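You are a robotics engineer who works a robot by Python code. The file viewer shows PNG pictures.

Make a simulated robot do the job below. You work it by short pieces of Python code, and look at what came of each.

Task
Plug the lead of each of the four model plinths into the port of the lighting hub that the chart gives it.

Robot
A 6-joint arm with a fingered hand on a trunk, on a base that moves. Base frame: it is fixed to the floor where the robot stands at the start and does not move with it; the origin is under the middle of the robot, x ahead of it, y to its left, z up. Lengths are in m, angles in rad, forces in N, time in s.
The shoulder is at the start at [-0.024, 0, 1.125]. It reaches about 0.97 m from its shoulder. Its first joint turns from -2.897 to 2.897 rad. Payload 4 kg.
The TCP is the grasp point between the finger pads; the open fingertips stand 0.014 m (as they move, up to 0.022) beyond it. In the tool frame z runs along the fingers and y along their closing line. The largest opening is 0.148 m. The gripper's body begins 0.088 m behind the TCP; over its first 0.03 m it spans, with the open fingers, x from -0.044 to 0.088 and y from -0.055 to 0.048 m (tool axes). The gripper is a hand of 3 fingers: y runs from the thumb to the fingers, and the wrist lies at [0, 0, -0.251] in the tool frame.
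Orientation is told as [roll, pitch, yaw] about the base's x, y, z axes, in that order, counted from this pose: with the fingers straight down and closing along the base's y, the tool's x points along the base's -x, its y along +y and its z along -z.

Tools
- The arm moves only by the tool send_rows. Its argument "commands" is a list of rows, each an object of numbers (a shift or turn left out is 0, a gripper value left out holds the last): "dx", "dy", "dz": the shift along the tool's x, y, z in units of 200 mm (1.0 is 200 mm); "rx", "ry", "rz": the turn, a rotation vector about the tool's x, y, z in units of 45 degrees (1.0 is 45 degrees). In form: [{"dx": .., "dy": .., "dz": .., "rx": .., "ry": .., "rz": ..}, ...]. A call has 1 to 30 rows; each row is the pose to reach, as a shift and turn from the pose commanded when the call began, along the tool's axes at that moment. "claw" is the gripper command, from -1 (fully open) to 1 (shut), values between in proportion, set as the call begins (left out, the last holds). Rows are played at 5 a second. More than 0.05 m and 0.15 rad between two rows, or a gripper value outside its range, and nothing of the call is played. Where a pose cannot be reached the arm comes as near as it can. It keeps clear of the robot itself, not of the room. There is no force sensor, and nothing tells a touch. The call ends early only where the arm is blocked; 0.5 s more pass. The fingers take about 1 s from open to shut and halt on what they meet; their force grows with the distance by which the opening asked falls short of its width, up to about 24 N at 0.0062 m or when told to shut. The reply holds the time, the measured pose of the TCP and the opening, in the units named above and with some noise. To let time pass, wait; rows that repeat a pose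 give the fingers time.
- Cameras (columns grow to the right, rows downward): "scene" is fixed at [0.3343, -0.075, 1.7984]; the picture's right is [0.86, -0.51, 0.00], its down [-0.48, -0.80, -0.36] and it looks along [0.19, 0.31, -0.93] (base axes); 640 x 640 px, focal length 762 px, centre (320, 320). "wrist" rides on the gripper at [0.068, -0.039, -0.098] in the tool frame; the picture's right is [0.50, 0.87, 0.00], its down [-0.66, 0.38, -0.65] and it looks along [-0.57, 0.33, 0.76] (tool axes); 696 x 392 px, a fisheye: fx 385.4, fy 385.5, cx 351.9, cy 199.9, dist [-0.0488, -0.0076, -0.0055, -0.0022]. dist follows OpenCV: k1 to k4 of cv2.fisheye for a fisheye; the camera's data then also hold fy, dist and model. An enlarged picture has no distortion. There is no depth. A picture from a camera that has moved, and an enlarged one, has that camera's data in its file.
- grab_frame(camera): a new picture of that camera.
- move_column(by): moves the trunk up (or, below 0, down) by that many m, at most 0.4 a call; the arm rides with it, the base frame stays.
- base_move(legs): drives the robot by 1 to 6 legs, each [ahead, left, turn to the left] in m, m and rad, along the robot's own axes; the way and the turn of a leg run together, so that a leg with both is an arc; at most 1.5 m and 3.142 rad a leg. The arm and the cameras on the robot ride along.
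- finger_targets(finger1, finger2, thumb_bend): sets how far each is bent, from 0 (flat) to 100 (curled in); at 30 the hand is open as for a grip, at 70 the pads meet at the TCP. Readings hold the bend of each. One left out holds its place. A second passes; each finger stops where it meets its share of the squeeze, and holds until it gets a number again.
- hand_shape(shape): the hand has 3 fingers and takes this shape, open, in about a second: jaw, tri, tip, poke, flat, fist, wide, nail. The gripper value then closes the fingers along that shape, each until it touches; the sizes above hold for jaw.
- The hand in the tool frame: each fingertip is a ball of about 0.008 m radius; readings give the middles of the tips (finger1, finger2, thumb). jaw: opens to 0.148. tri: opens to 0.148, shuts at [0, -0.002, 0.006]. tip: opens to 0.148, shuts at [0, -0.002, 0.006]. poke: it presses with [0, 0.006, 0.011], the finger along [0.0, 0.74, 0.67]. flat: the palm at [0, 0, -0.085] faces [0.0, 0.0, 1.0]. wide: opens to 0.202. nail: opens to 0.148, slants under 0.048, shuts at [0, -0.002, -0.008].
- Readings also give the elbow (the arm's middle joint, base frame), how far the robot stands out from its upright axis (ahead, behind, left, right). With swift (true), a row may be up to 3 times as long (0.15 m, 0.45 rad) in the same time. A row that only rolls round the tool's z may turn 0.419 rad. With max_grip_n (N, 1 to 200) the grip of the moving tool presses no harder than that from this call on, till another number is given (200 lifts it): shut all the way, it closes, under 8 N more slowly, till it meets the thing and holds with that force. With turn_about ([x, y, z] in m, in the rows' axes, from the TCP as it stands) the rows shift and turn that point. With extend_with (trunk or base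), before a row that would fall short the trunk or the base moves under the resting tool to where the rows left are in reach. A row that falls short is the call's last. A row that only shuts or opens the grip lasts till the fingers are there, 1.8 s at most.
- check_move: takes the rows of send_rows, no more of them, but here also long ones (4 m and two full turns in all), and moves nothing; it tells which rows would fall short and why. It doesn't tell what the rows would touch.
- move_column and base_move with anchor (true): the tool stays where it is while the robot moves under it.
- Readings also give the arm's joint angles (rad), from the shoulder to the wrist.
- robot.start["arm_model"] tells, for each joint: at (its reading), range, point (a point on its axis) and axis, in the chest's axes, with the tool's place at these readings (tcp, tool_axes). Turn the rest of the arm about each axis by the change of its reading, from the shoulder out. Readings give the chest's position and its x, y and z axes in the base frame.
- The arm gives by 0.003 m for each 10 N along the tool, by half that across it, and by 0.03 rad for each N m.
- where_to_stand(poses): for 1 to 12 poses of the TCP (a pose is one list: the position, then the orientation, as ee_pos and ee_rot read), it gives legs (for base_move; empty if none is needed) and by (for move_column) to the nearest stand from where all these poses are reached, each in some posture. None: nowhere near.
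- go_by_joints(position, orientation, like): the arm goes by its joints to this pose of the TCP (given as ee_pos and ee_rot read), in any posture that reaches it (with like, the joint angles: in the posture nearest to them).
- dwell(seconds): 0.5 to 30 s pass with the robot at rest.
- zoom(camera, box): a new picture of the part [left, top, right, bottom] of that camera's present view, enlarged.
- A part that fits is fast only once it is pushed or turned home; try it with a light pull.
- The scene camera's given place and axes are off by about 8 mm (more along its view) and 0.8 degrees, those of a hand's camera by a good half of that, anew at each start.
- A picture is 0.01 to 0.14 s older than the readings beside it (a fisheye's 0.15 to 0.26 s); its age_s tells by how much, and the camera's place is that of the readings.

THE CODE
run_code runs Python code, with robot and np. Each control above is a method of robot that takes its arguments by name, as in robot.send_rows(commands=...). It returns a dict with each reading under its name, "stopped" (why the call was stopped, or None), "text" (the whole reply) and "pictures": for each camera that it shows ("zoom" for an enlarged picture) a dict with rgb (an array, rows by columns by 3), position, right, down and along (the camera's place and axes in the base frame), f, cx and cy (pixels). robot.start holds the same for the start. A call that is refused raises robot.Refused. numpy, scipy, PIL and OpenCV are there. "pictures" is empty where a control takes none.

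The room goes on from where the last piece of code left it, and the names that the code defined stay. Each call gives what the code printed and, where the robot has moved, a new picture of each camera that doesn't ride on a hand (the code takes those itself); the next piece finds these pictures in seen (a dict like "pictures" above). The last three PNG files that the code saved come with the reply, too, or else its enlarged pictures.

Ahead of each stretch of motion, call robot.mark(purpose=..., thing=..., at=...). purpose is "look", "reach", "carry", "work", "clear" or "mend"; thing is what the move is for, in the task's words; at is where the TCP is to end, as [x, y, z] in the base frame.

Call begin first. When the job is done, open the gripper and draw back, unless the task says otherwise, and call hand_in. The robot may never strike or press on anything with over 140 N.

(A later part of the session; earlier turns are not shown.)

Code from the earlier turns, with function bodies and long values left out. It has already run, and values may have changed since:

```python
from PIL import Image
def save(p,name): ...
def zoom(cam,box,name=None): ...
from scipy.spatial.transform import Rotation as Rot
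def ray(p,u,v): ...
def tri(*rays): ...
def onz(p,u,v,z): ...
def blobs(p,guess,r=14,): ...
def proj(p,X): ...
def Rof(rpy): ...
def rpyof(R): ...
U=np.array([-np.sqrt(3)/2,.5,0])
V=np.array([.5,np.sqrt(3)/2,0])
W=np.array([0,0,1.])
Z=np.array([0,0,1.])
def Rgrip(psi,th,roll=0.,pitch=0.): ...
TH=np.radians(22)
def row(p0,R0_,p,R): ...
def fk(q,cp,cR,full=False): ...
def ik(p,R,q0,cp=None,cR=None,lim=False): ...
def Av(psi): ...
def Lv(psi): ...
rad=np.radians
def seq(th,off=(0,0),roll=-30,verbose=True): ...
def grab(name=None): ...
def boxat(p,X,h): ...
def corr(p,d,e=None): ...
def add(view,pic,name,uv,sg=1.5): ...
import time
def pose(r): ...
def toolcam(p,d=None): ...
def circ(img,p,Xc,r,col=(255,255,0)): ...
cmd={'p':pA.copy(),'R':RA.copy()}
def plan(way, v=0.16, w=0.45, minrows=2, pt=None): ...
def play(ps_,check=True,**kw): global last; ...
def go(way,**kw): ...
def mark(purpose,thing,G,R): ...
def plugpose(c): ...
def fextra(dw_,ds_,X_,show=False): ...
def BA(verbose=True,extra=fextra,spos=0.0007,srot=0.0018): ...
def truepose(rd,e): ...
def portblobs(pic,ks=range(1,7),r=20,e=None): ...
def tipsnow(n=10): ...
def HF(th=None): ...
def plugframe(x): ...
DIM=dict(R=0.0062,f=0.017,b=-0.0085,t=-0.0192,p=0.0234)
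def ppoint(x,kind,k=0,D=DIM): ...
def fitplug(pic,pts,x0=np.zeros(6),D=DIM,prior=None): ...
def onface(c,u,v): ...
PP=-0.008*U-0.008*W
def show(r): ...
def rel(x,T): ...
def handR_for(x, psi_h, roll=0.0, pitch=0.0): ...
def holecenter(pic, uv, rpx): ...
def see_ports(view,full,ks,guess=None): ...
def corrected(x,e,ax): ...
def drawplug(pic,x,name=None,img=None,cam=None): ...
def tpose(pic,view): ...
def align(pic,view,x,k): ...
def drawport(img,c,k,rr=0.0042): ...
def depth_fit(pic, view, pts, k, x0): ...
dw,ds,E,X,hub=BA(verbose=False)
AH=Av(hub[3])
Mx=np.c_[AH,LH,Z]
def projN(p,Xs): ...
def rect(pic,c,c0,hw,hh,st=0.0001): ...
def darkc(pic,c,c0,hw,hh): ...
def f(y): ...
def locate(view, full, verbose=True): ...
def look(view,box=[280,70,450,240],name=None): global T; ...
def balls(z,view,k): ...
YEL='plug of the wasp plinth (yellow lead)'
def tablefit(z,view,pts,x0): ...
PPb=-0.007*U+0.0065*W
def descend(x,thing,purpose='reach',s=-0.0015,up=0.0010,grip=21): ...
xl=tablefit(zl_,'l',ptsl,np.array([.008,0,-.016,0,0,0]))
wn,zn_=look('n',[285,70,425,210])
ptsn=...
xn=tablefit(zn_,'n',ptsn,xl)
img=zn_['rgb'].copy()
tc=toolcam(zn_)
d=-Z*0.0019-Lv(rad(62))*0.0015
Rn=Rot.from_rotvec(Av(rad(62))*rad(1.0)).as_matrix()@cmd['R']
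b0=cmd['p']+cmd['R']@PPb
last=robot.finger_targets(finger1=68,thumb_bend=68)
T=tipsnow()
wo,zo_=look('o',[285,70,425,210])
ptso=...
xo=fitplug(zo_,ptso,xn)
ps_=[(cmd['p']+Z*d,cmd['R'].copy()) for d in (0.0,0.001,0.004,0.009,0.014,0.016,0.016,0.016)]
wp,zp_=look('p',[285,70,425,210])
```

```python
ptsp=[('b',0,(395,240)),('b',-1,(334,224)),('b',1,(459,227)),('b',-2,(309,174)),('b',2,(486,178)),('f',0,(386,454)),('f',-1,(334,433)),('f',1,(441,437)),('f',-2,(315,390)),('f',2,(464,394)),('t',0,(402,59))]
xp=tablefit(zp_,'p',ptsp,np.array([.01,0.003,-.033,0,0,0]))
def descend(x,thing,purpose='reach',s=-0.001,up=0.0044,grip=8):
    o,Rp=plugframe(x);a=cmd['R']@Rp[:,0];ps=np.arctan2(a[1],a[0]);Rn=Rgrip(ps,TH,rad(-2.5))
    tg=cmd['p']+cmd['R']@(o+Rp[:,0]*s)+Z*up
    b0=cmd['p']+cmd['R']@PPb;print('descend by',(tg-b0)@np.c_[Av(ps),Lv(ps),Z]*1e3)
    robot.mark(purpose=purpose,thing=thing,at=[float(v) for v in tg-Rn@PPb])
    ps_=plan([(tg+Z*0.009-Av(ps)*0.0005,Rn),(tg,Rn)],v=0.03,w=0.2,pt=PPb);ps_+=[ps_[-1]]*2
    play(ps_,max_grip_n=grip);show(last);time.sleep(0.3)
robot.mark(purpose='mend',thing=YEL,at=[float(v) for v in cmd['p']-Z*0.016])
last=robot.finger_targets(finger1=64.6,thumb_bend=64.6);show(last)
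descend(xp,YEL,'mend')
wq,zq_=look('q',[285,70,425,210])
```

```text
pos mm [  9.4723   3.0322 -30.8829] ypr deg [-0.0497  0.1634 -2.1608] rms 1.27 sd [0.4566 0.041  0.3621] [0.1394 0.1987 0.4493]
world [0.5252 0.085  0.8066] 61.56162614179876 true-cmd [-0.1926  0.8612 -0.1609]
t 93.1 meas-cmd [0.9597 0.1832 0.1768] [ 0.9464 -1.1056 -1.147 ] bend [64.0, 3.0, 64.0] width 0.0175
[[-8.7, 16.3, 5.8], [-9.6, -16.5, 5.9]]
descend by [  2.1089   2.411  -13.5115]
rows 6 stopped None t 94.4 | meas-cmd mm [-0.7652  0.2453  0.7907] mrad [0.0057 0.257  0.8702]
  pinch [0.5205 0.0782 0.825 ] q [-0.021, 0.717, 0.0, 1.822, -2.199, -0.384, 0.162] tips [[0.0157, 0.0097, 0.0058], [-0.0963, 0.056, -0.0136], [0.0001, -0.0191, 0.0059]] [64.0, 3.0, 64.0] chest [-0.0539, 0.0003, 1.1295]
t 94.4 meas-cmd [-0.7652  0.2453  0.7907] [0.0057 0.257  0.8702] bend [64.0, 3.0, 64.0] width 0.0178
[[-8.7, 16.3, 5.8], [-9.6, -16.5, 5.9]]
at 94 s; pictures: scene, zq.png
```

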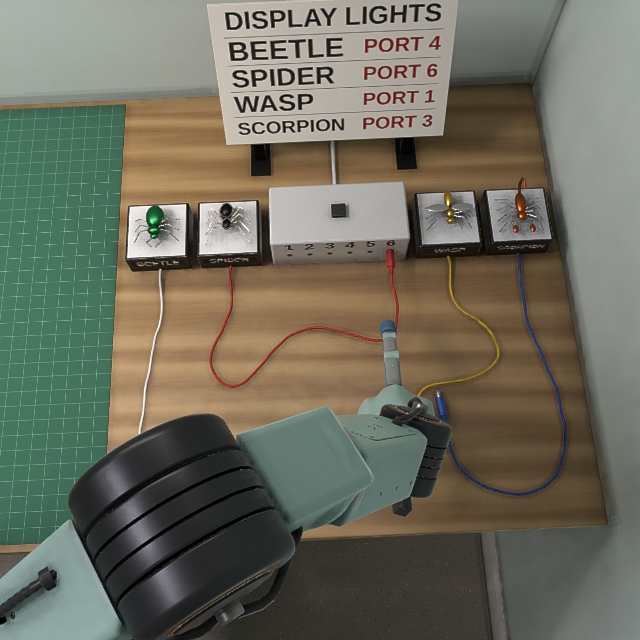

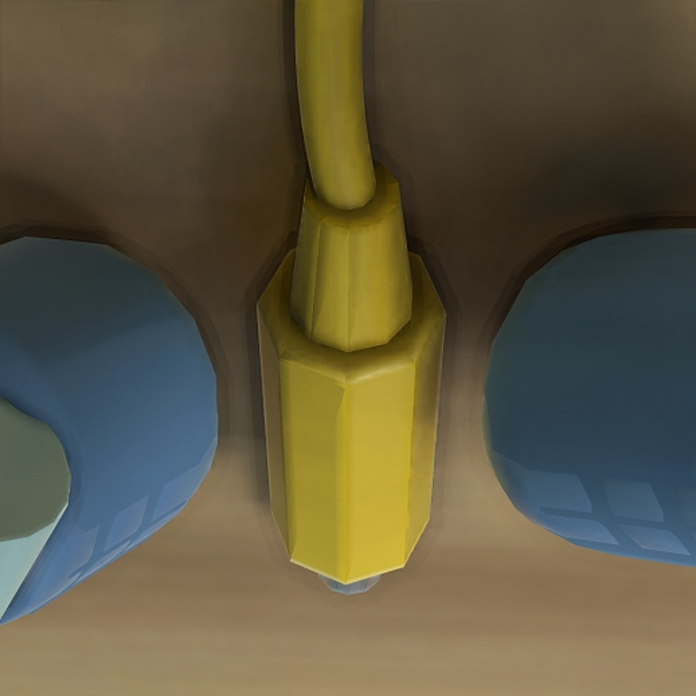

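```python
ptsq=[('b',0,(347,383)),('b',-1,(280,360)),('b',1,(414,365)),('b',-2,(257,307)),('b',2,(446,310)),('f',0,(346,584)),('f',-1,(290,561)),('f',1,(404,566)),('f',-2,(271,515)),('f',2,(429,518)),('t',0,(351,194))]
xq=tablefit(zq_,'q',ptsq,np.array([.007,0,-.018,0,0,0]));rel(xq,T)
last=robot.finger_targets(finger1=69.5,thumb_bend=69.5);show(last);time.sleep(1.0)
wr,zr_=look('r',[285,70,425,210]);print(T@np.c_[U,V,W]*1e3)
```

```text
pos mm [  6.9294  -0.1666 -17.866 ] ypr deg [ 0.0231  0.2454 -2.2369] rms 1.11 sd [0.4509 0.0351 0.3085] [0.1305 0.1857 0.408 ]
world [0.5251 0.0846 0.8067] 61.64485700532696 true-cmd [-0.3674  0.9955  0.3366]
tip in plug frame [-3.1 16.2  4.4] 16.8
tip in plug frame [ -3.3 -16.    4.4] 16.6
axis below pinch line mm 4.44
t 95.7 meas-cmd [-0.6652  0.2453  1.2907] [ 0.5109 -0.6061  0.8703] bend [67.0, 3.0, 69.0] width 0.0034
[[-5.9, 11.2, 6.5], [-3.4, -6.3, 5.2]]
[[ -5.2798  11.2463   6.8475]
 [111.0019   0.6901 -13.1472]
 [ -3.6126  -5.8536   4.8717]]
at 96 s; pictures: scene, zr.png
```

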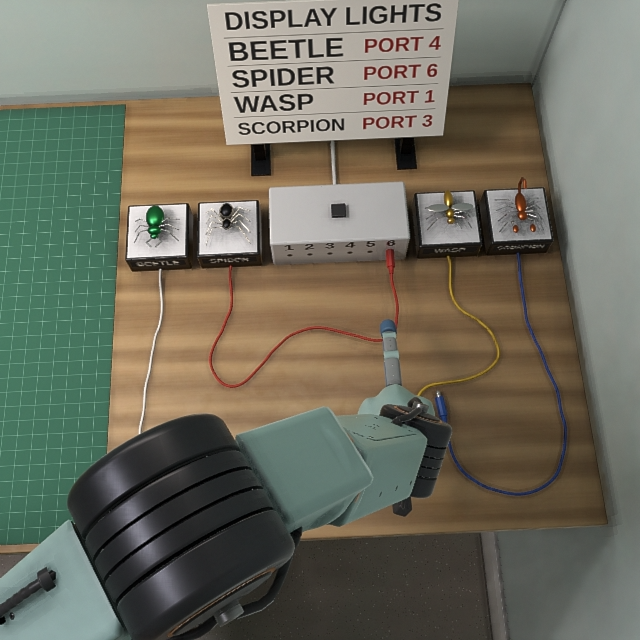

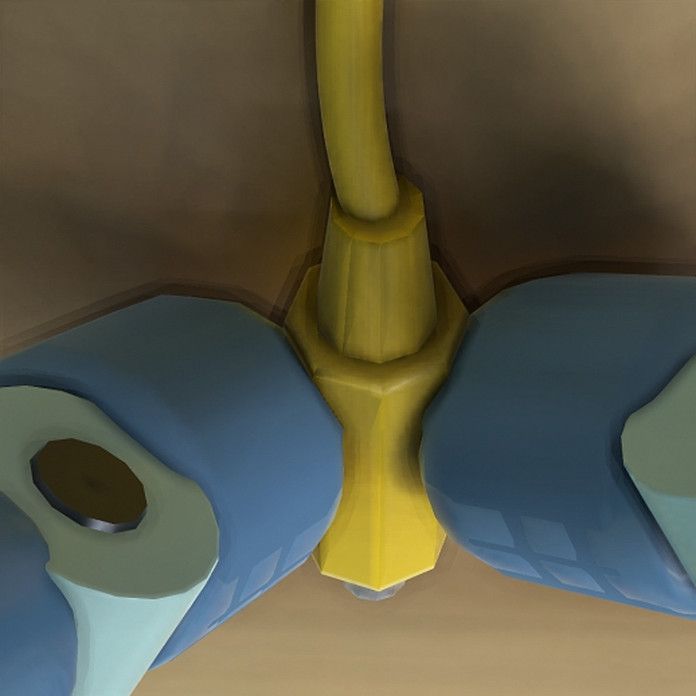

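```python
robot.mark(purpose='mend',thing=YEL,at=[float(v) for v in cmd['p']-Z*0.007])
ps_=[(cmd['p']-Z*d,cmd['R'].copy()) for d in (0.001,0.0025,0.004,0.0055,0.0065,0.007,0.007,0.007)]
play(ps_,check=False);show(last);time.sleep(0.5)
ws,zs_=look('s',[285,80,425,220]);print(T@np.c_[U,V,W]*1e3)
p,R=tpose(zs_,'s');print('true-cmd',(p-cmd['p'])*1e3,'ball z',[(p+R@t)[2] for t in (T[0],T[2])])
```

```text
rows 8 stopped None t 97.5 | meas-cmd mm [0.9348 0.1453 6.0907] mrad [ 1.4219 -5.8675  1.1733]
  pinch [0.5221 0.0781 0.8233] q [-0.017, 0.723, 0.0, 1.82, -2.185, -0.382, 0.143] tips [[0.008, 0.0079, 0.0063], [-0.0963, 0.056, -0.0136], [0.0002, -0.0084, 0.0045]] [68.0, 3.0, 69.0] chest [-0.0565, 0.0002, 1.1293]
t 97.5 meas-cmd [0.9348 0.1453 6.0907] [ 1.4219 -5.8675  1.1733] bend [68.0, 3.0, 69.0] width 0.0027
[[-3.0, 10.8, 6.3], [-4.4, -7.2, 4.5]]
[[ -3.0341  11.1882   6.7859]
 [111.0842   0.7378 -13.1162]
 [ -4.0937  -6.6698   4.8237]]
true-cmd [ 0.0174 -0.172   6.4248] ball z [np.float64(0.8112406822001995), np.float64(0.8135698058850727)]
at 98 s; pictures: scene, zs.png
```

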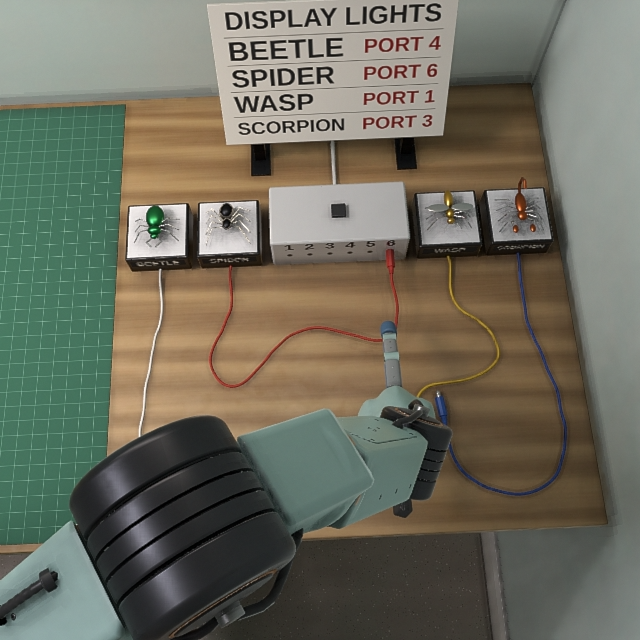

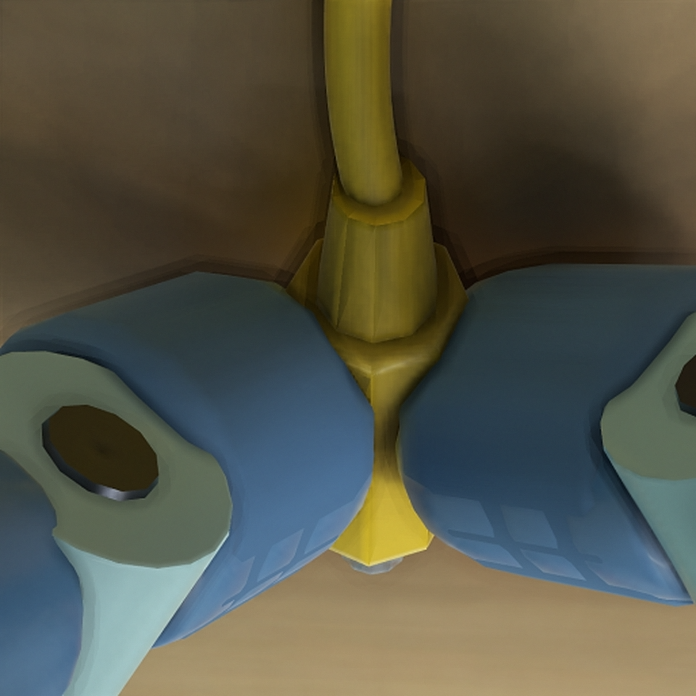

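```python
PPn=-0.008*U-0.008*W
o,Rp=plugframe(xq);Gy=np.array([0.5251,0.0846,0.8066]);psi=rad(61.6)
robot.mark(purpose='mend',thing=YEL,at=[float(v) for v in cmd['p']+Z*0.03])
play([(cmd['p']+Z*d,cmd['R'].copy()) for d in (0.003,0.006)],check=False)
last=robot.finger_targets(finger1=64,thumb_bend=64)
Rg=Rgrip(psi,TH)
play(plan([(Gy+Z*0.042-Av(psi)*0.002,Rg)],v=0.06,pt=PPn),check=False)
r=robot.hand_shape(shape='nail');print(r['fingertips'])
ps_=plan([(Gy+Z*0.024-Av(psi)*0.002,Rg)],v=0.02,pt=PPn)
play(ps_,claw=float(1-2*0.0205/0.148),check=False);show(last)
last=robot.finger_targets(finger2=0);show(last);print(last['fingertips']);time.sleep(0.5)
wt,zt_=look('t',[275,80,435,240]);save(wt,'wt.png')
```

```text
rows 2 stopped None t 98.2 | meas-cmd mm [0.5348 0.3453 1.0907] mrad [-2.0139 -5.5655  1.132 ]
  pinch [0.5217 0.0783 0.8243] q [-0.017, 0.717, 0.0, 1.824, -2.196, -0.384, 0.155] tips [[0.0085, 0.0072, 0.0072], [-0.0963, 0.056, -0.0136], [-0.0004, -0.0096, 0.0058]] [68.0, 3.0, 69.0] chest [-0.0553, 0.0008, 1.1298]
rows 3 stopped None t 100.6 | meas-cmd mm [-0.4021  0.2984  0.4206] mrad [ 1.1776  1.1249 -3.6434]
  pinch [0.5237 0.0832 0.849 ] q [-0.017, 0.684, 0.0, 1.787, -2.342, -0.473, 0.332] tips [[0.0174, 0.0098, 0.0067], [-0.0963, 0.056, -0.0136], [-0.0002, -0.0188, 0.0061]] [63.0, 3.0, 64.0] chest [-0.0549, 0.0007, 1.1299]
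[[0.0696, 0.0407, 0.0056], [-0.0708, 0.0407, 0.0058], [0.0002, -0.0813, 0.0059]]
rows 7 stopped None t 105.5 | meas-cmd mm [-0.7021 -0.4016  1.0206] mrad [ 2.8211  2.0614 -0.9949]
  pinch [0.5234 0.0824 0.8316] q [-0.016, 0.723, 0.0, 1.777, -2.3, -0.454, 0.283] tips [[0.0141, 0.0086, -0.0078], [-0.016, 0.0085, -0.0077], [-0.0001, -0.0169, -0.0079]] [70.0, 70.0, 58.0] chest [-0.0548, 0.0007, 1.1299]
t 105.5 meas-cmd [-0.7021 -0.4016  1.0206] [ 2.8211  2.0614 -0.9949] bend [70.0, 70.0, 58.0] width 0.02
[[-7.9, 14.5, -7.8], [-8.4, -14.7, -7.9]]
t 106.8 meas-cmd [-0.7021 -0.3016  1.2206] [ 1.9995  1.5927 -2.3191] bend [70.0, 57.0, 59.0] width 0.0158
[[-7.9, 14.5, -7.8], [-8.4, -14.7, -7.9]]
[[0.0141, 0.0086, -0.0078], [-0.0299, 0.018, 0.0001], [-0.0001, -0.0169, -0.0079]]
at 107 s; pictures: scene, zt.png, wt.png
```

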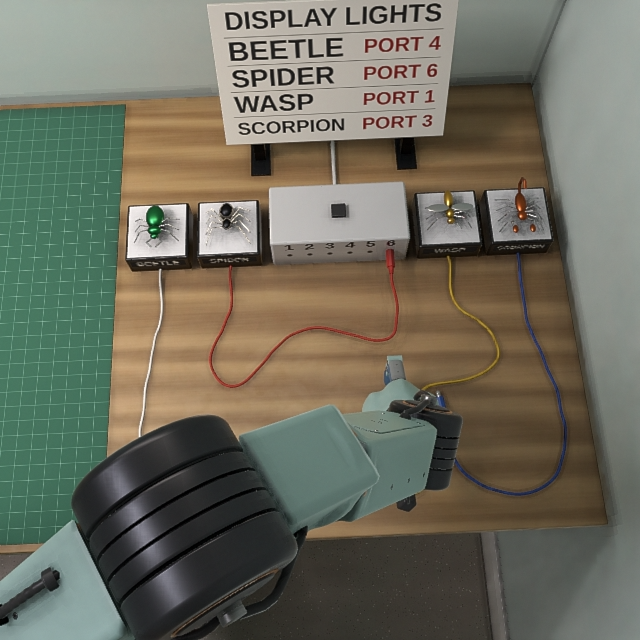

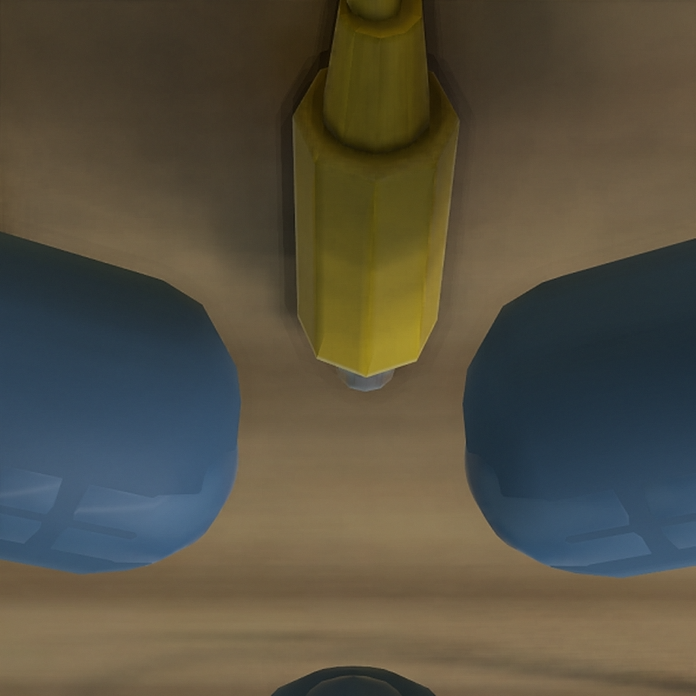

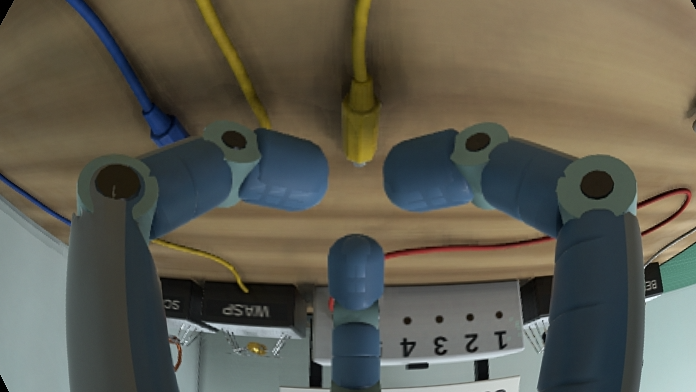

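```python
import inspect
print(DIM,Gy,psi,YEL)
w_,zu=look('u',[275,80,435,240])
save(w_,'w.png')
s=robot.grab_frame(camera='scene')['pictures']['scene'];save(s,'s.png')
print((T@np.c_[U,V,W]*1e3).round(1))
```

```text
{'R': np.float64(0.005936805727298934), 'f': np.float64(0.01634797771200101), 'b': np.float64(-0.008633570576105493), 't': np.float64(-0.019086920595811324), 'p': 0.0234} [0.5251 0.0846 0.8066] 1.075122819228507 plug of the wasp plinth (yellow lead)
[[ -8.6  15.5  -8.2]
 [ 34.4  -0.1  -0.1]
 [ -9.  -15.4  -8.2]]
at 107 s; pictures: scene, zu.png, w.png, s.png
```

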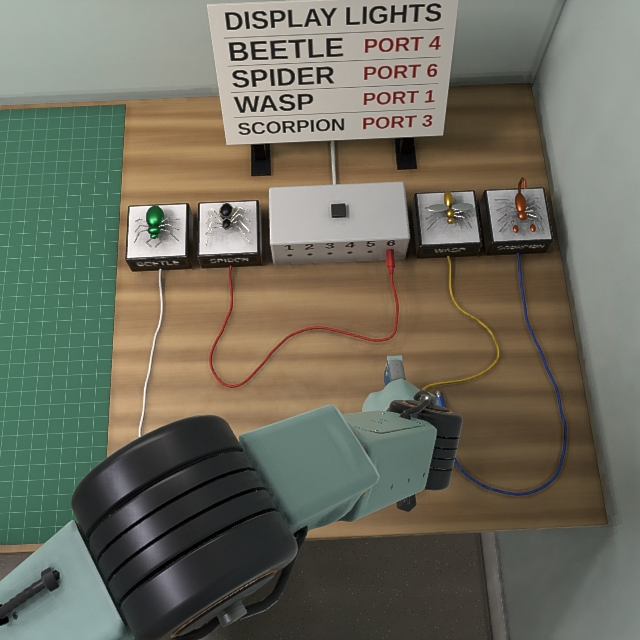

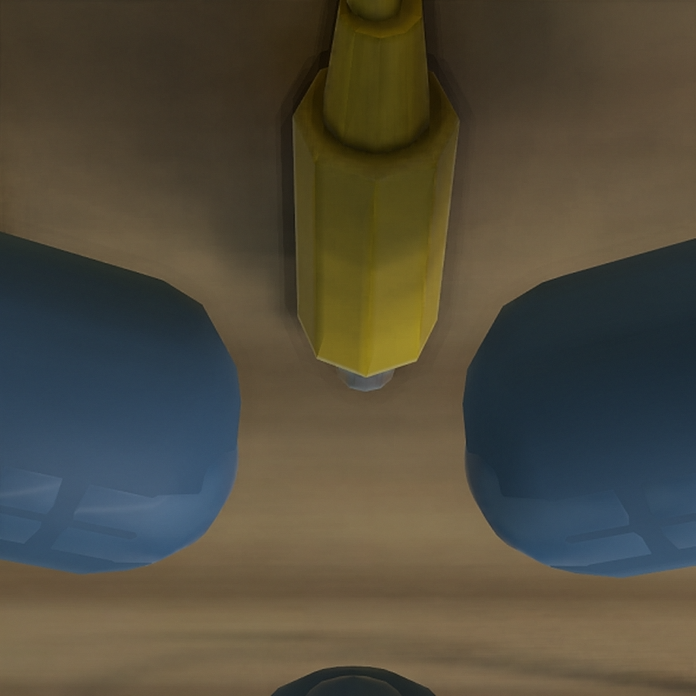

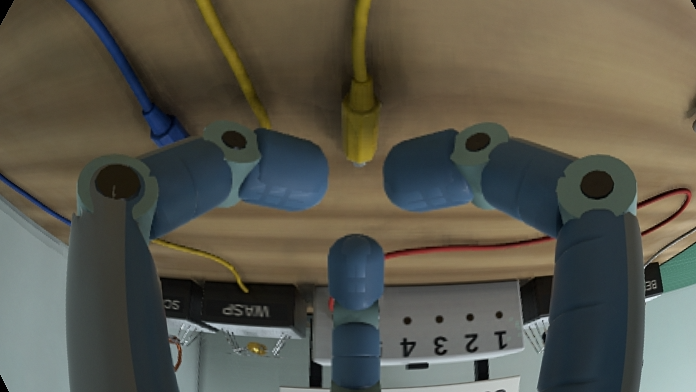

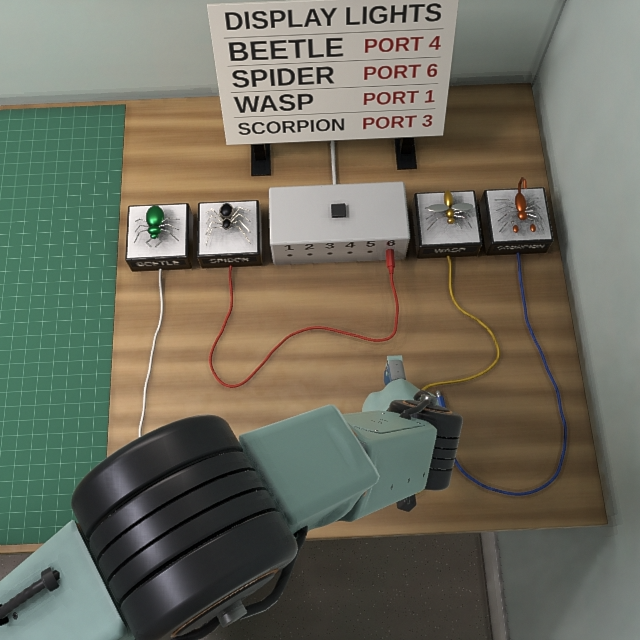

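```python
pts=[('b',0,(374,179)),('b',-1,(316,160)),('b',1,(434,165)),('b',-2,(293,119)),('b',2,(460,122)),('f',0,(366,376)),('f',-1,(318,358)),('f',1,(416,361)),('f',-2,(298,317)),('f',2,(437,320))]
x=tablefit(zu,'u',pts,np.array([0,0,-0.024,0,0,0]))
drawplug(zu,x,'o.png');rel(x,T)
p,R=tpose(zu,'u');print([p+R@t for t in T])
```

```text
pos mm [  3.651    1.6016 -24.9913] ypr deg [-0.6353  0.3181 -1.6106] rms 1.54 sd [0.5117 0.0448 0.3926] [0.1689 0.2034 0.482 ]
world [0.5245 0.0864 0.8067] 60.971409390371086 true-cmd [ 0.0346 -0.4732  1.0956]
tip in plug frame [-4.3 13.9 25. ] 28.6
tip in plug frame [ -4.4 -17.1  24.8] 30.1
axis below pinch line mm 24.93
[array([0.5102, 0.0892, 0.8317]), array([0.5443, 0.1195, 0.8404]), array([0.5372, 0.0741, 0.8315])]
at 107 s; pictures: o.png
```

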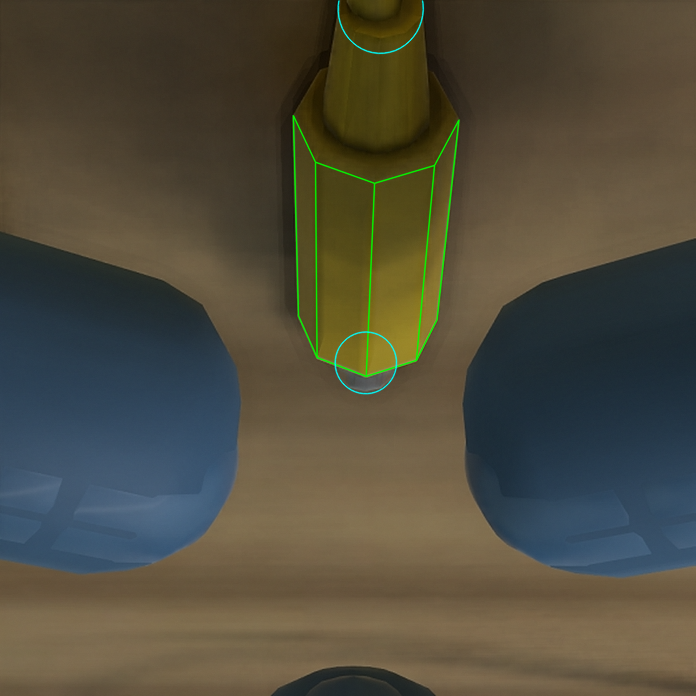

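```python
def descendn(x,thing,purpose='reach',s=-0.001,up=0.0038,grip=None,dl=0.0,**kw):
    o,Rp=plugframe(x);a=cmd['R']@Rp[:,0];ps=np.arctan2(a[1],a[0]);Rn=Rgrip(ps,TH,0)
    tg=cmd['p']+cmd['R']@(o+Rp[:,0]*s)+Z*up+Lv(ps)*dl
    b0=cmd['p']+cmd['R']@PPn;print('descend by',(tg-b0)@np.c_[Av(ps),Lv(ps),Z]*1e3)
    robot.mark(purpose=purpose,thing=thing,at=[float(v) for v in tg-Rn@PPn])
    ps_=plan([(tg+Z*0.009-Av(ps)*0.0005,Rn),(tg,Rn)],v=0.03,w=0.2,pt=PPn);ps_+=[ps_[-1]]*2
    if grip: kw['max_grip_n']=grip
    play(ps_,**kw);show(last);time.sleep(0.3)
descendn(x,YEL,'mend',s=-0.0005,up=0.0038)
w_,zv=look('v',[265,110,445,290]);save(w_,'w.png')
print((T@np.c_[U,V,W]*1e3).round(1))
```

```text
descend by [  3.133    1.642  -21.1941]
rows 7 stopped None t 108.7 | meas-cmd mm [-0.2883  1.0177  0.2147] mrad [1.186  1.116  3.4456]
  pinch [0.524  0.0874 0.8096] q [-0.026, 0.768, 0.0, 1.768, -2.239, -0.422, 0.23] tips [[0.0141, 0.0086, -0.0078], [-0.0627, 0.0369, 0.0018], [-0.0001, -0.0169, -0.0079]] [70.0, 35.0, 57.0] chest [-0.0549, 0.0007, 1.1299]
t 108.7 meas-cmd [-0.2883  1.0177  0.2147] [1.186  1.116  3.4456] bend [70.0, 35.0, 57.0] width 0.0157
[[-7.9, 14.5, -7.8], [-8.4, -14.7, -7.9]]
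[[ -8.6  15.6  -8.2]
 [ 72.5  -0.    0.8]
 [ -9.1 -15.3  -8.2]]
at 109 s; pictures: scene, zv.png, w.png
```

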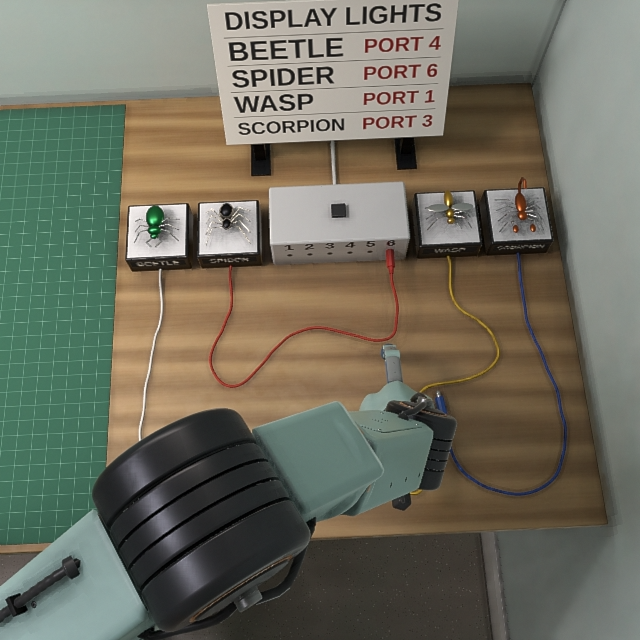

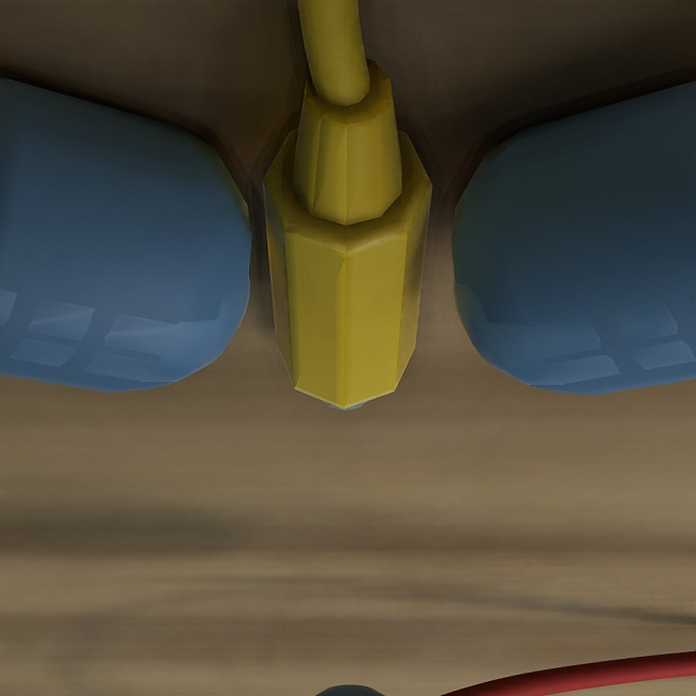

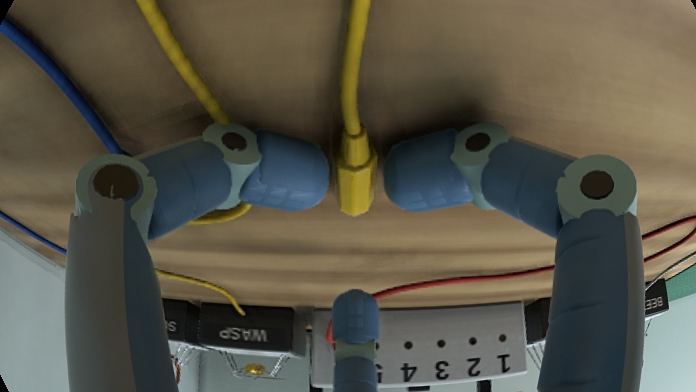

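```python
pts=[('b',0,(345,257)),('b',-1,(286,232)),('b',1,(406,233)),('b',-2,(263,183)),('b',2,(432,184)),('f',0,(345,408)),('f',-1,(295,389)),('f',1,(396,390))]
x=tablefit(zv,'v',pts,np.array([0,0,-0.004,0,0,0]))
drawplug(zv,x,'o.png');rel(x,T)
p,R=tpose(zv,'v');print([p+R@t for t in T])
```

```text
pos mm [-0.5184 -0.4555 -3.1783] ypr deg [-0.0743  0.0393 -0.8127] rms 0.86 sd [0.5692 0.0524 0.3253] [0.2091 0.2054 0.5562]
world [0.5247 0.0864 0.8067] 61.13504554184963 true-cmd [0.2392 0.7042 0.5058]
tip in plug frame [-0.1 16.   3.2] 16.4
tip in plug frame [ -0.5 -14.9   3. ] 15.2
axis below pinch line mm 3.07
[array([0.5105, 0.094 , 0.8099]), array([0.562 , 0.1553, 0.832 ]), array([0.5374, 0.0787, 0.8097])]
at 109 s; pictures: o.png
```

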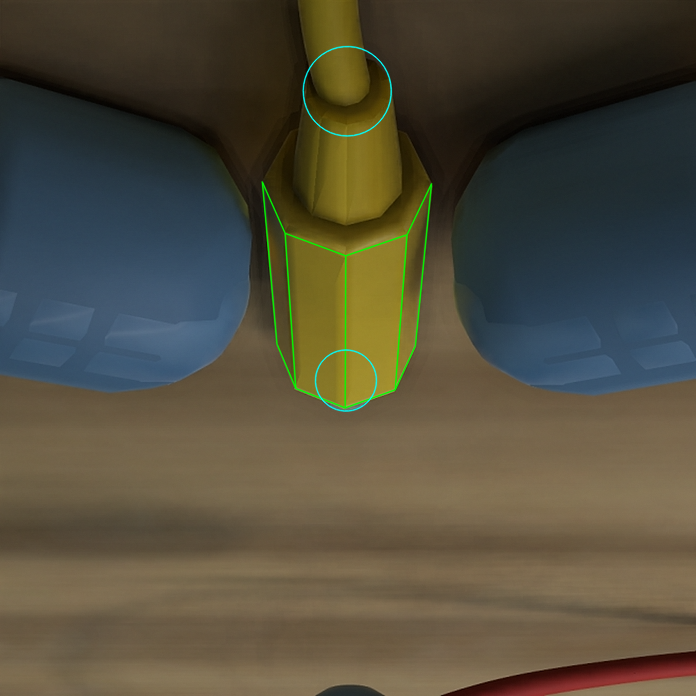

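```python
robot.mark(purpose='reach',thing=YEL,at=[float(v) for v in cmd['p']])
r=robot.finger_targets(finger2=0);last=r;show(r);print(r['fingertips'])
```

```text
t 110.0 meas-cmd [-0.1883  1.0177  0.2147] [3.3255 1.1618 3.0958] bend [70.0, 23.0, 56.0] width 0.0159
[[-7.9, 14.5, -7.8], [-8.4, -14.7, -7.9]]
[[0.0141, 0.0086, -0.0078], [-0.0777, 0.0451, -0.0031], [-0.0001, -0.0169, -0.0079]]
at 110 s; pictures: scene
```

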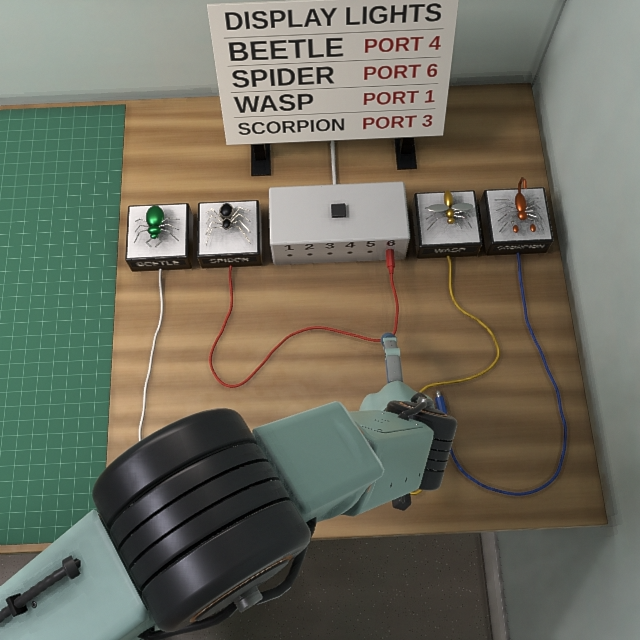

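```python
r=robot.dwell(seconds=1.6);show(r);print(r['fingertips'])
```

```text
t 111.6 meas-cmd [-0.1883  1.0177  0.2147] [3.3255 1.1618 3.0958] bend [70.0, 9.0, 55.0] width 0.0158
[[-7.9, 14.5, -7.8], [-8.4, -14.7, -7.9]]
[[0.0141, 0.0086, -0.0078], [-0.0908, 0.0533, -0.0095], [-0.0001, -0.0169, -0.0079]]
at 112 s; pictures: scene
```

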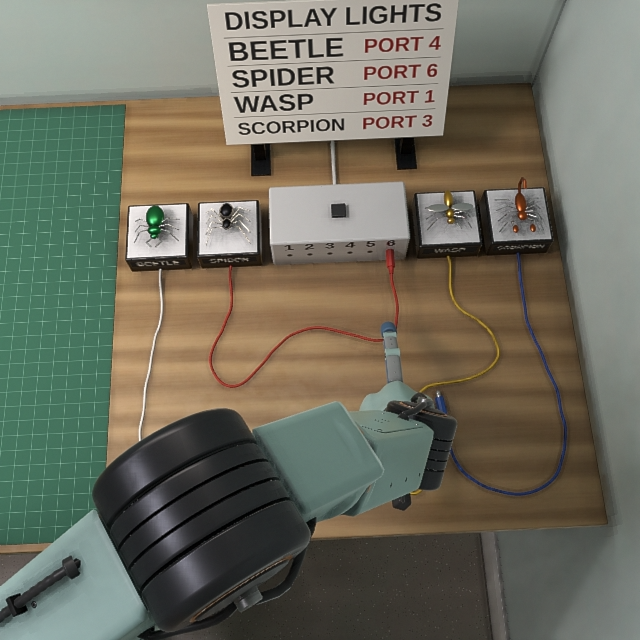

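```python
r=robot.dwell(seconds=0.9);print(r['fingertips'],r['bend'])
r=robot.finger_targets(finger1=82,thumb_bend=82);last=r;show(r);print(r['fingertips'])
time.sleep(0.3)
w_,zw=look('w',[265,110,445,290])
print((T@np.c_[U,V,W]*1e3).round(1))
```

```text
[[0.0141, 0.0086, -0.0078], [-0.0965, 0.0563, -0.014], [-0.0001, -0.0169, -0.0079]] [70.0, 2.0, 55.0]
t 113.7 meas-cmd [ 0.5117 -1.5823  3.6147] [ 2.4477 -5.0495 -0.2038] bend [70.0, 0.0, 63.0] width 0.0077
[[-5.6, 12.8, -3.6], [-5.2, -9.4, -2.8]]
[[0.0113, 0.0083, -0.0036], [-0.0978, 0.0561, -0.0138], [-0.0002, -0.0107, -0.0028]]
[[ -6.4  13.2  -3.3]
 [112.8  -0.2 -14.2]
 [ -5.6  -9.3  -3.2]]
at 114 s; pictures: scene, zw.png
```

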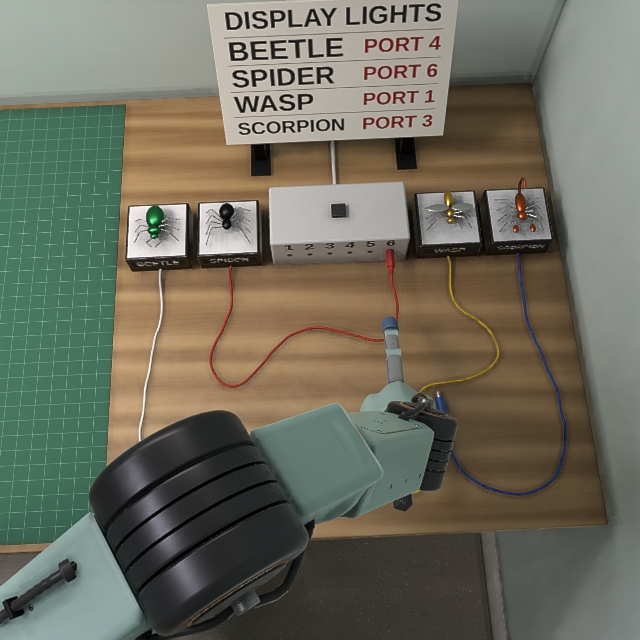

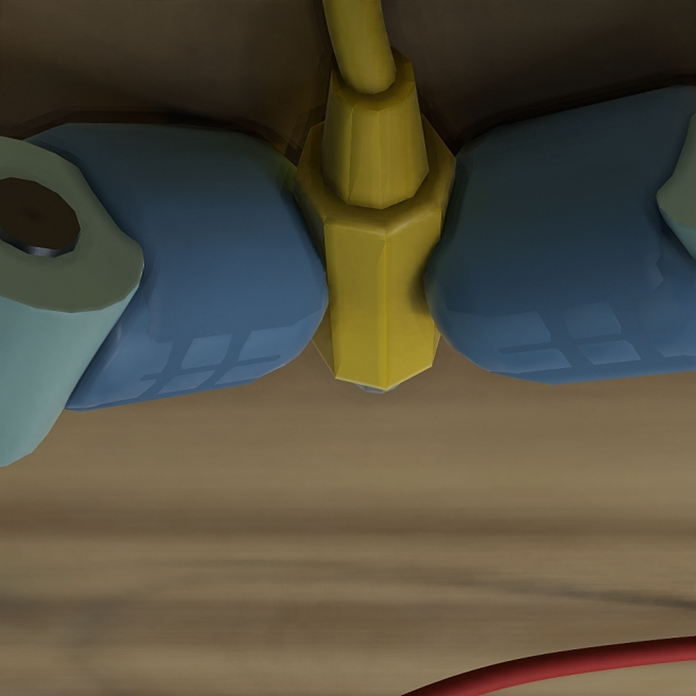

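```python
pts=[('b',0,(385,240)),('b',-1,(325,222)),('b',1,(440,210)),('b',-2,(297,177)),('b',2,(456,160)),('f',0,(386,389)),('f',-1,(336,377)),('f',1,(432,366))]
x=tablefit(zw,'w',pts,np.array([0,0,-0.008,0,0,0]))
drawplug(zw,x,'o.png');rel(x,T)
p,R=tpose(zw,'w');print([p+R@t for t in T])
```

```text
pos mm [ 2.3598  1.9367 -6.2925] ypr deg [1.5968 0.1145 5.8869] rms 0.99 sd [0.5991 0.0576 0.3517] [0.2164 0.2094 0.5804]
world [0.5242 0.0884 0.8065] 62.67330918799227 true-cmd [ 0.4899 -0.9192  3.3584]
tip in plug frame [ 1.2 11.2  2.5] 11.5
tip in plug frame [  1.4 -11.3   2.8] 11.6
axis below pinch line mm 2.63
[array([0.5148, 0.0947, 0.8089]), array([0.5778, 0.1814, 0.8639]), array([0.5348, 0.0845, 0.8093])]
at 114 s; pictures: o.png
```

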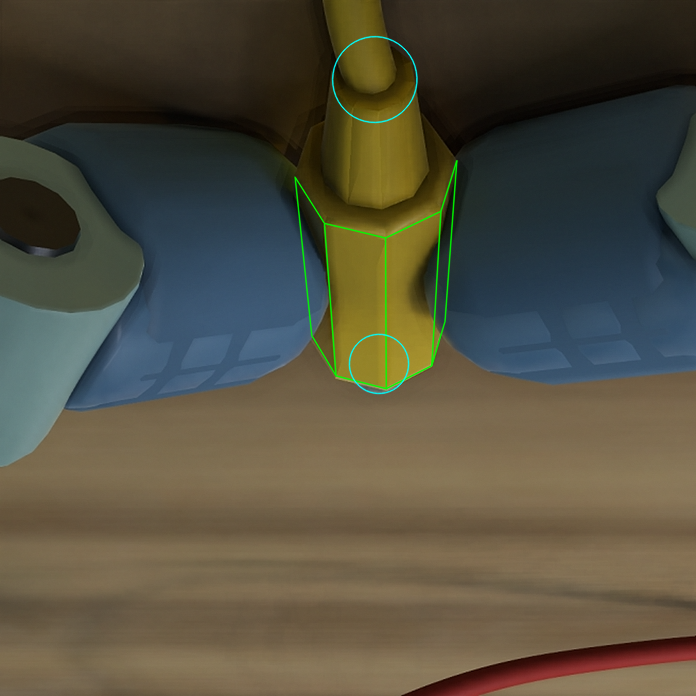

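```python
b0=cmd['p']+cmd['R']@PP
robot.mark(purpose='carry',thing=YEL,at=[float(v) for v in cmd['p']+Z*0.03])
ps_=[(cmd['p']+Z*d,cmd['R']) for d in (0.0015,0.004,0.007,0.011,0.016,0.022,0.027,0.03,0.03,0.03)]
play(ps_);show(last);time.sleep(0.3)
w_,zx=look('x',[265,110,445,290]);save(w_,'w.png')
print((T@np.c_[U,V,W]*1e3).round(1))
```

```text
rows 10 stopped None t 115.8 | meas-cmd mm [-0.5883 -0.0823  1.2147] mrad [ 2.1581 -0.6355 -0.5529]
  pinch [0.5236 0.0863 0.8406] q [-0.024, 0.702, 0.0, 1.787, -2.314, -0.454, 0.314] tips [[0.0121, 0.0067, -0.0032], [-0.0978, 0.0561, -0.0138], [0.0002, -0.0114, -0.0016]] [71.0, 0.0, 63.0] chest [-0.0548, 0.0007, 1.1299]
t 115.8 meas-cmd [-0.5883 -0.0823  1.2147] [ 2.1581 -0.6355 -0.5529] bend [71.0, 0.0, 63.0] width 0.0082
[[-7.1, 11.9, -3.2], [-5.9, -9.8, -1.6]]
[[ -7.   12.2  -4.1]
 [112.8  -0.2 -14.2]
 [ -6.1 -10.2  -1.2]]
at 116 s; pictures: scene, zx.png, w.png
```

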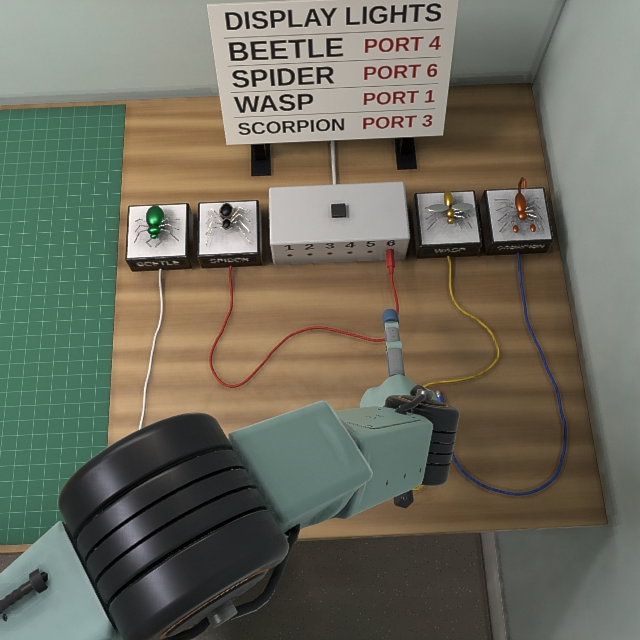

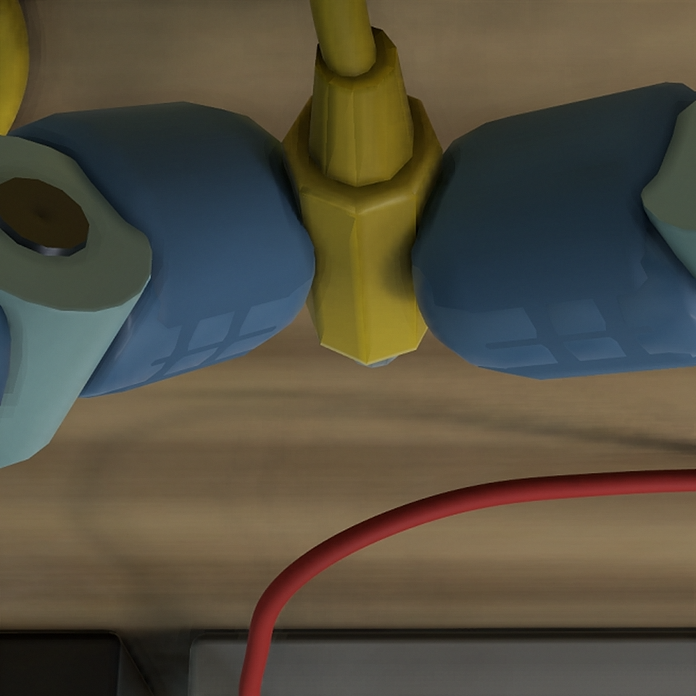

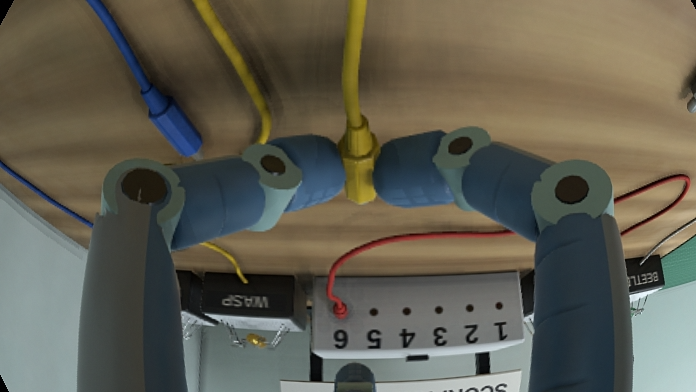

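```python
pts=[('b',0,(355,216)),('b',-1,(302,192)),('b',1,(416,194)),('b',-2,(283,143)),('b',2,(444,148)),('f',0,(367,364)),('f',-1,(320,346)),('f',1,(417,347))]
x=fitplug(zx,pts,x)
drawplug(zx,x,'o.png');rel(x,T)
xY=x.copy()
```

```text
pos mm [ 2.3541  1.0627 -8.4892] ypr deg [ 2.476  -0.7343 -3.8299] rms 1.11 sd [0.7657 0.0561 0.4592] [0.2186 0.3638 0.5872]
tip in plug frame [ 0.4 11.2  5.3] 12.3
tip in plug frame [  1.4 -11.3   2.9] 11.7
axis below pinch line mm 4.08
at 116 s; pictures: o.png
```

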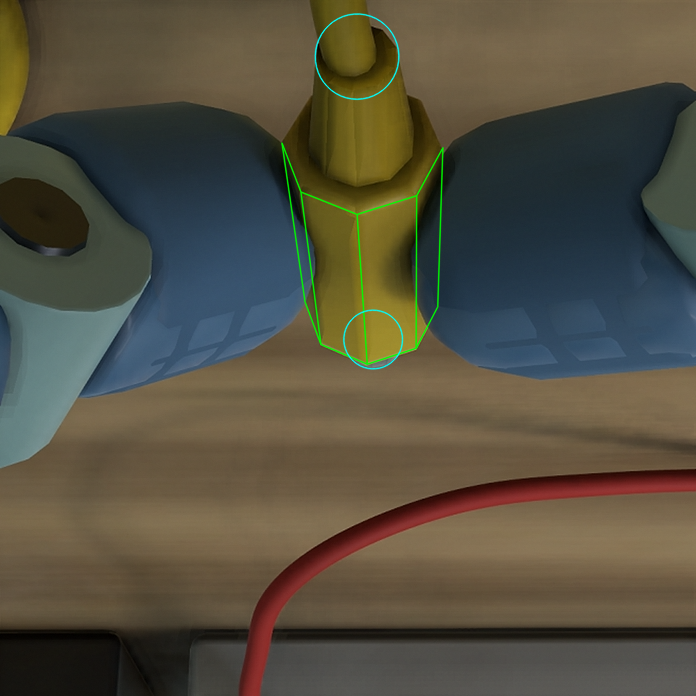

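```python
def tiptool(x):
    o,Rp=plugframe(x);return o+Rp[:,0]*0.0257
def carryplan(x,k,gap,roll=0.,pitch=0.,v=0.10):
    Rn=handR_for(x,hub[3],roll,pitch);tt=tiptool(x)
    tip0=cmd['p']+cmd['R']@tt;tg=X['p%d'%k]-AH*gap
    mid=tg-AH*0.045+Z*0.003
    return plan([(mid,Rn),(tg,Rn)],v=v,w=0.3,pt=tt),tip0,tg
for ro in (0,3,6):
    ps_,tip0,tg=carryplan(x,1,0.008,rad(ro))
    rows=[row(cmd['p'],cmd['R'],p,R) for p,R in ps_]
    print(ro,len(rows),robot.check_move(commands=rows)['text'][:400])
print(tip0,tg,(tg-tip0)@Mx)
```

```text
0 17 every row is in reach
fingertips at the last pose, as now bent (base frame): [[0.496, 0.324, 0.84], [0.561, 0.409, 0.896], [0.516, 0.314, 0.838]]
3 17 every row is in reach
fingertips at the last pose, as now bent (base frame): [[0.496, 0.324, 0.841], [0.563, 0.408, 0.895], [0.516, 0.314, 0.837]]
6 17 every row is in reach
fingertips at the last pose, as now bent (base frame): [[0.496, 0.324, 0.841], [0.566, 0.406, 0.895], [0.516, 0.314, 0.836]]
[0.5359 0.1119 0.8306] [0.5175 0.3409 0.8347] [0.1936 0.1235 0.0041]
at 116 s; pictures: scene
```

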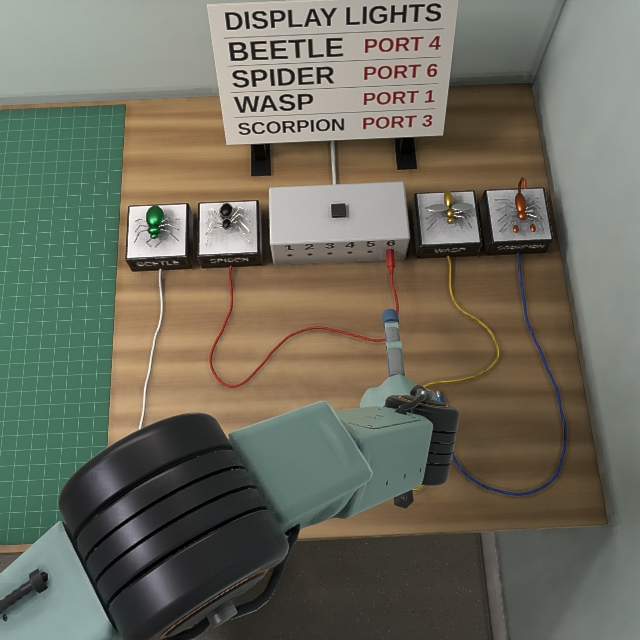

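```python
ok={}
for ro in (0,3):
    ps_,tip0,tg=carryplan(x,1,0.008,rad(ro))
    p_,R_=ps_[-1]
    ex=ps_+[(p_+AH*0.01-Z*0.012,R_),(p_+AH*0.03+Z*0.012,R_),(p_+AH*0.03+Z*0.012,Rot.from_rotvec(Z*rad(5)).as_matrix()@R_),(p_+AH*0.03+Z*0.012,Rot.from_rotvec(Z*rad(-5)).as_matrix()@R_)]
    t=robot.check_move(commands=[row(cmd['p'],cmd['R'],p,R) for p,R in ex])['text'];print(ro,t[:300]);ok[ro]=t.startswith('every')
ro=0 if ok[0] else 3
ps_,tip0,tg=carryplan(x,1,0.008,rad(ro),v=0.085)
robot.mark(purpose='carry',thing=YEL,at=[float(v) for v in ps_[-1][0]])
play(ps_+[ps_[-1]]*2);show(last);time.sleep(0.3)
w_,zy=look('y',[275,110,445,280]);save(w_,'w.png')
print((T@np.c_[U,V,W]*1e3).round(1))
```

```text
0 every row is in reach
fingertips at the last pose, as now bent (base frame): [[0.51, 0.352, 0.852], [0.582, 0.431, 0.908], [0.529, 0.34, 0.85]]
3 every row is in reach
fingertips at the last pose, as now bent (base frame): [[0.51, 0.351, 0.853], [0.584, 0.429, 0.907], [0.529, 0.34, 0.849]]
rows 21 stopped None t 120.1 | meas-cmd mm [-1.1245 -0.1206  1.3108] mrad [ 3.5262 -2.7127 -0.1566]
  pinch [0.504  0.3154 0.8444] q [-0.457, 0.763, 0.0, 1.656, -2.585, -0.312, 0.991] tips [[0.0121, 0.0067, -0.0032], [-0.0978, 0.0561, -0.0138], [0.0002, -0.0114, -0.0016]] [71.0, 0.0, 63.0] chest [-0.0549, 0.0007, 1.1299]
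t 120.1 meas-cmd [-1.1245 -0.1206  1.3108] [ 3.5262 -2.7127 -0.1566] bend [71.0, 0.0, 63.0] width 0.0082
[[-7.1, 11.9, -3.2], [-5.9, -9.8, -1.6]]
[[ -7.   12.3  -4.1]
 [112.8  -0.2 -14.1]
 [ -6.1 -10.1  -1.1]]
at 120 s; pictures: scene, zy.png, w.png
```

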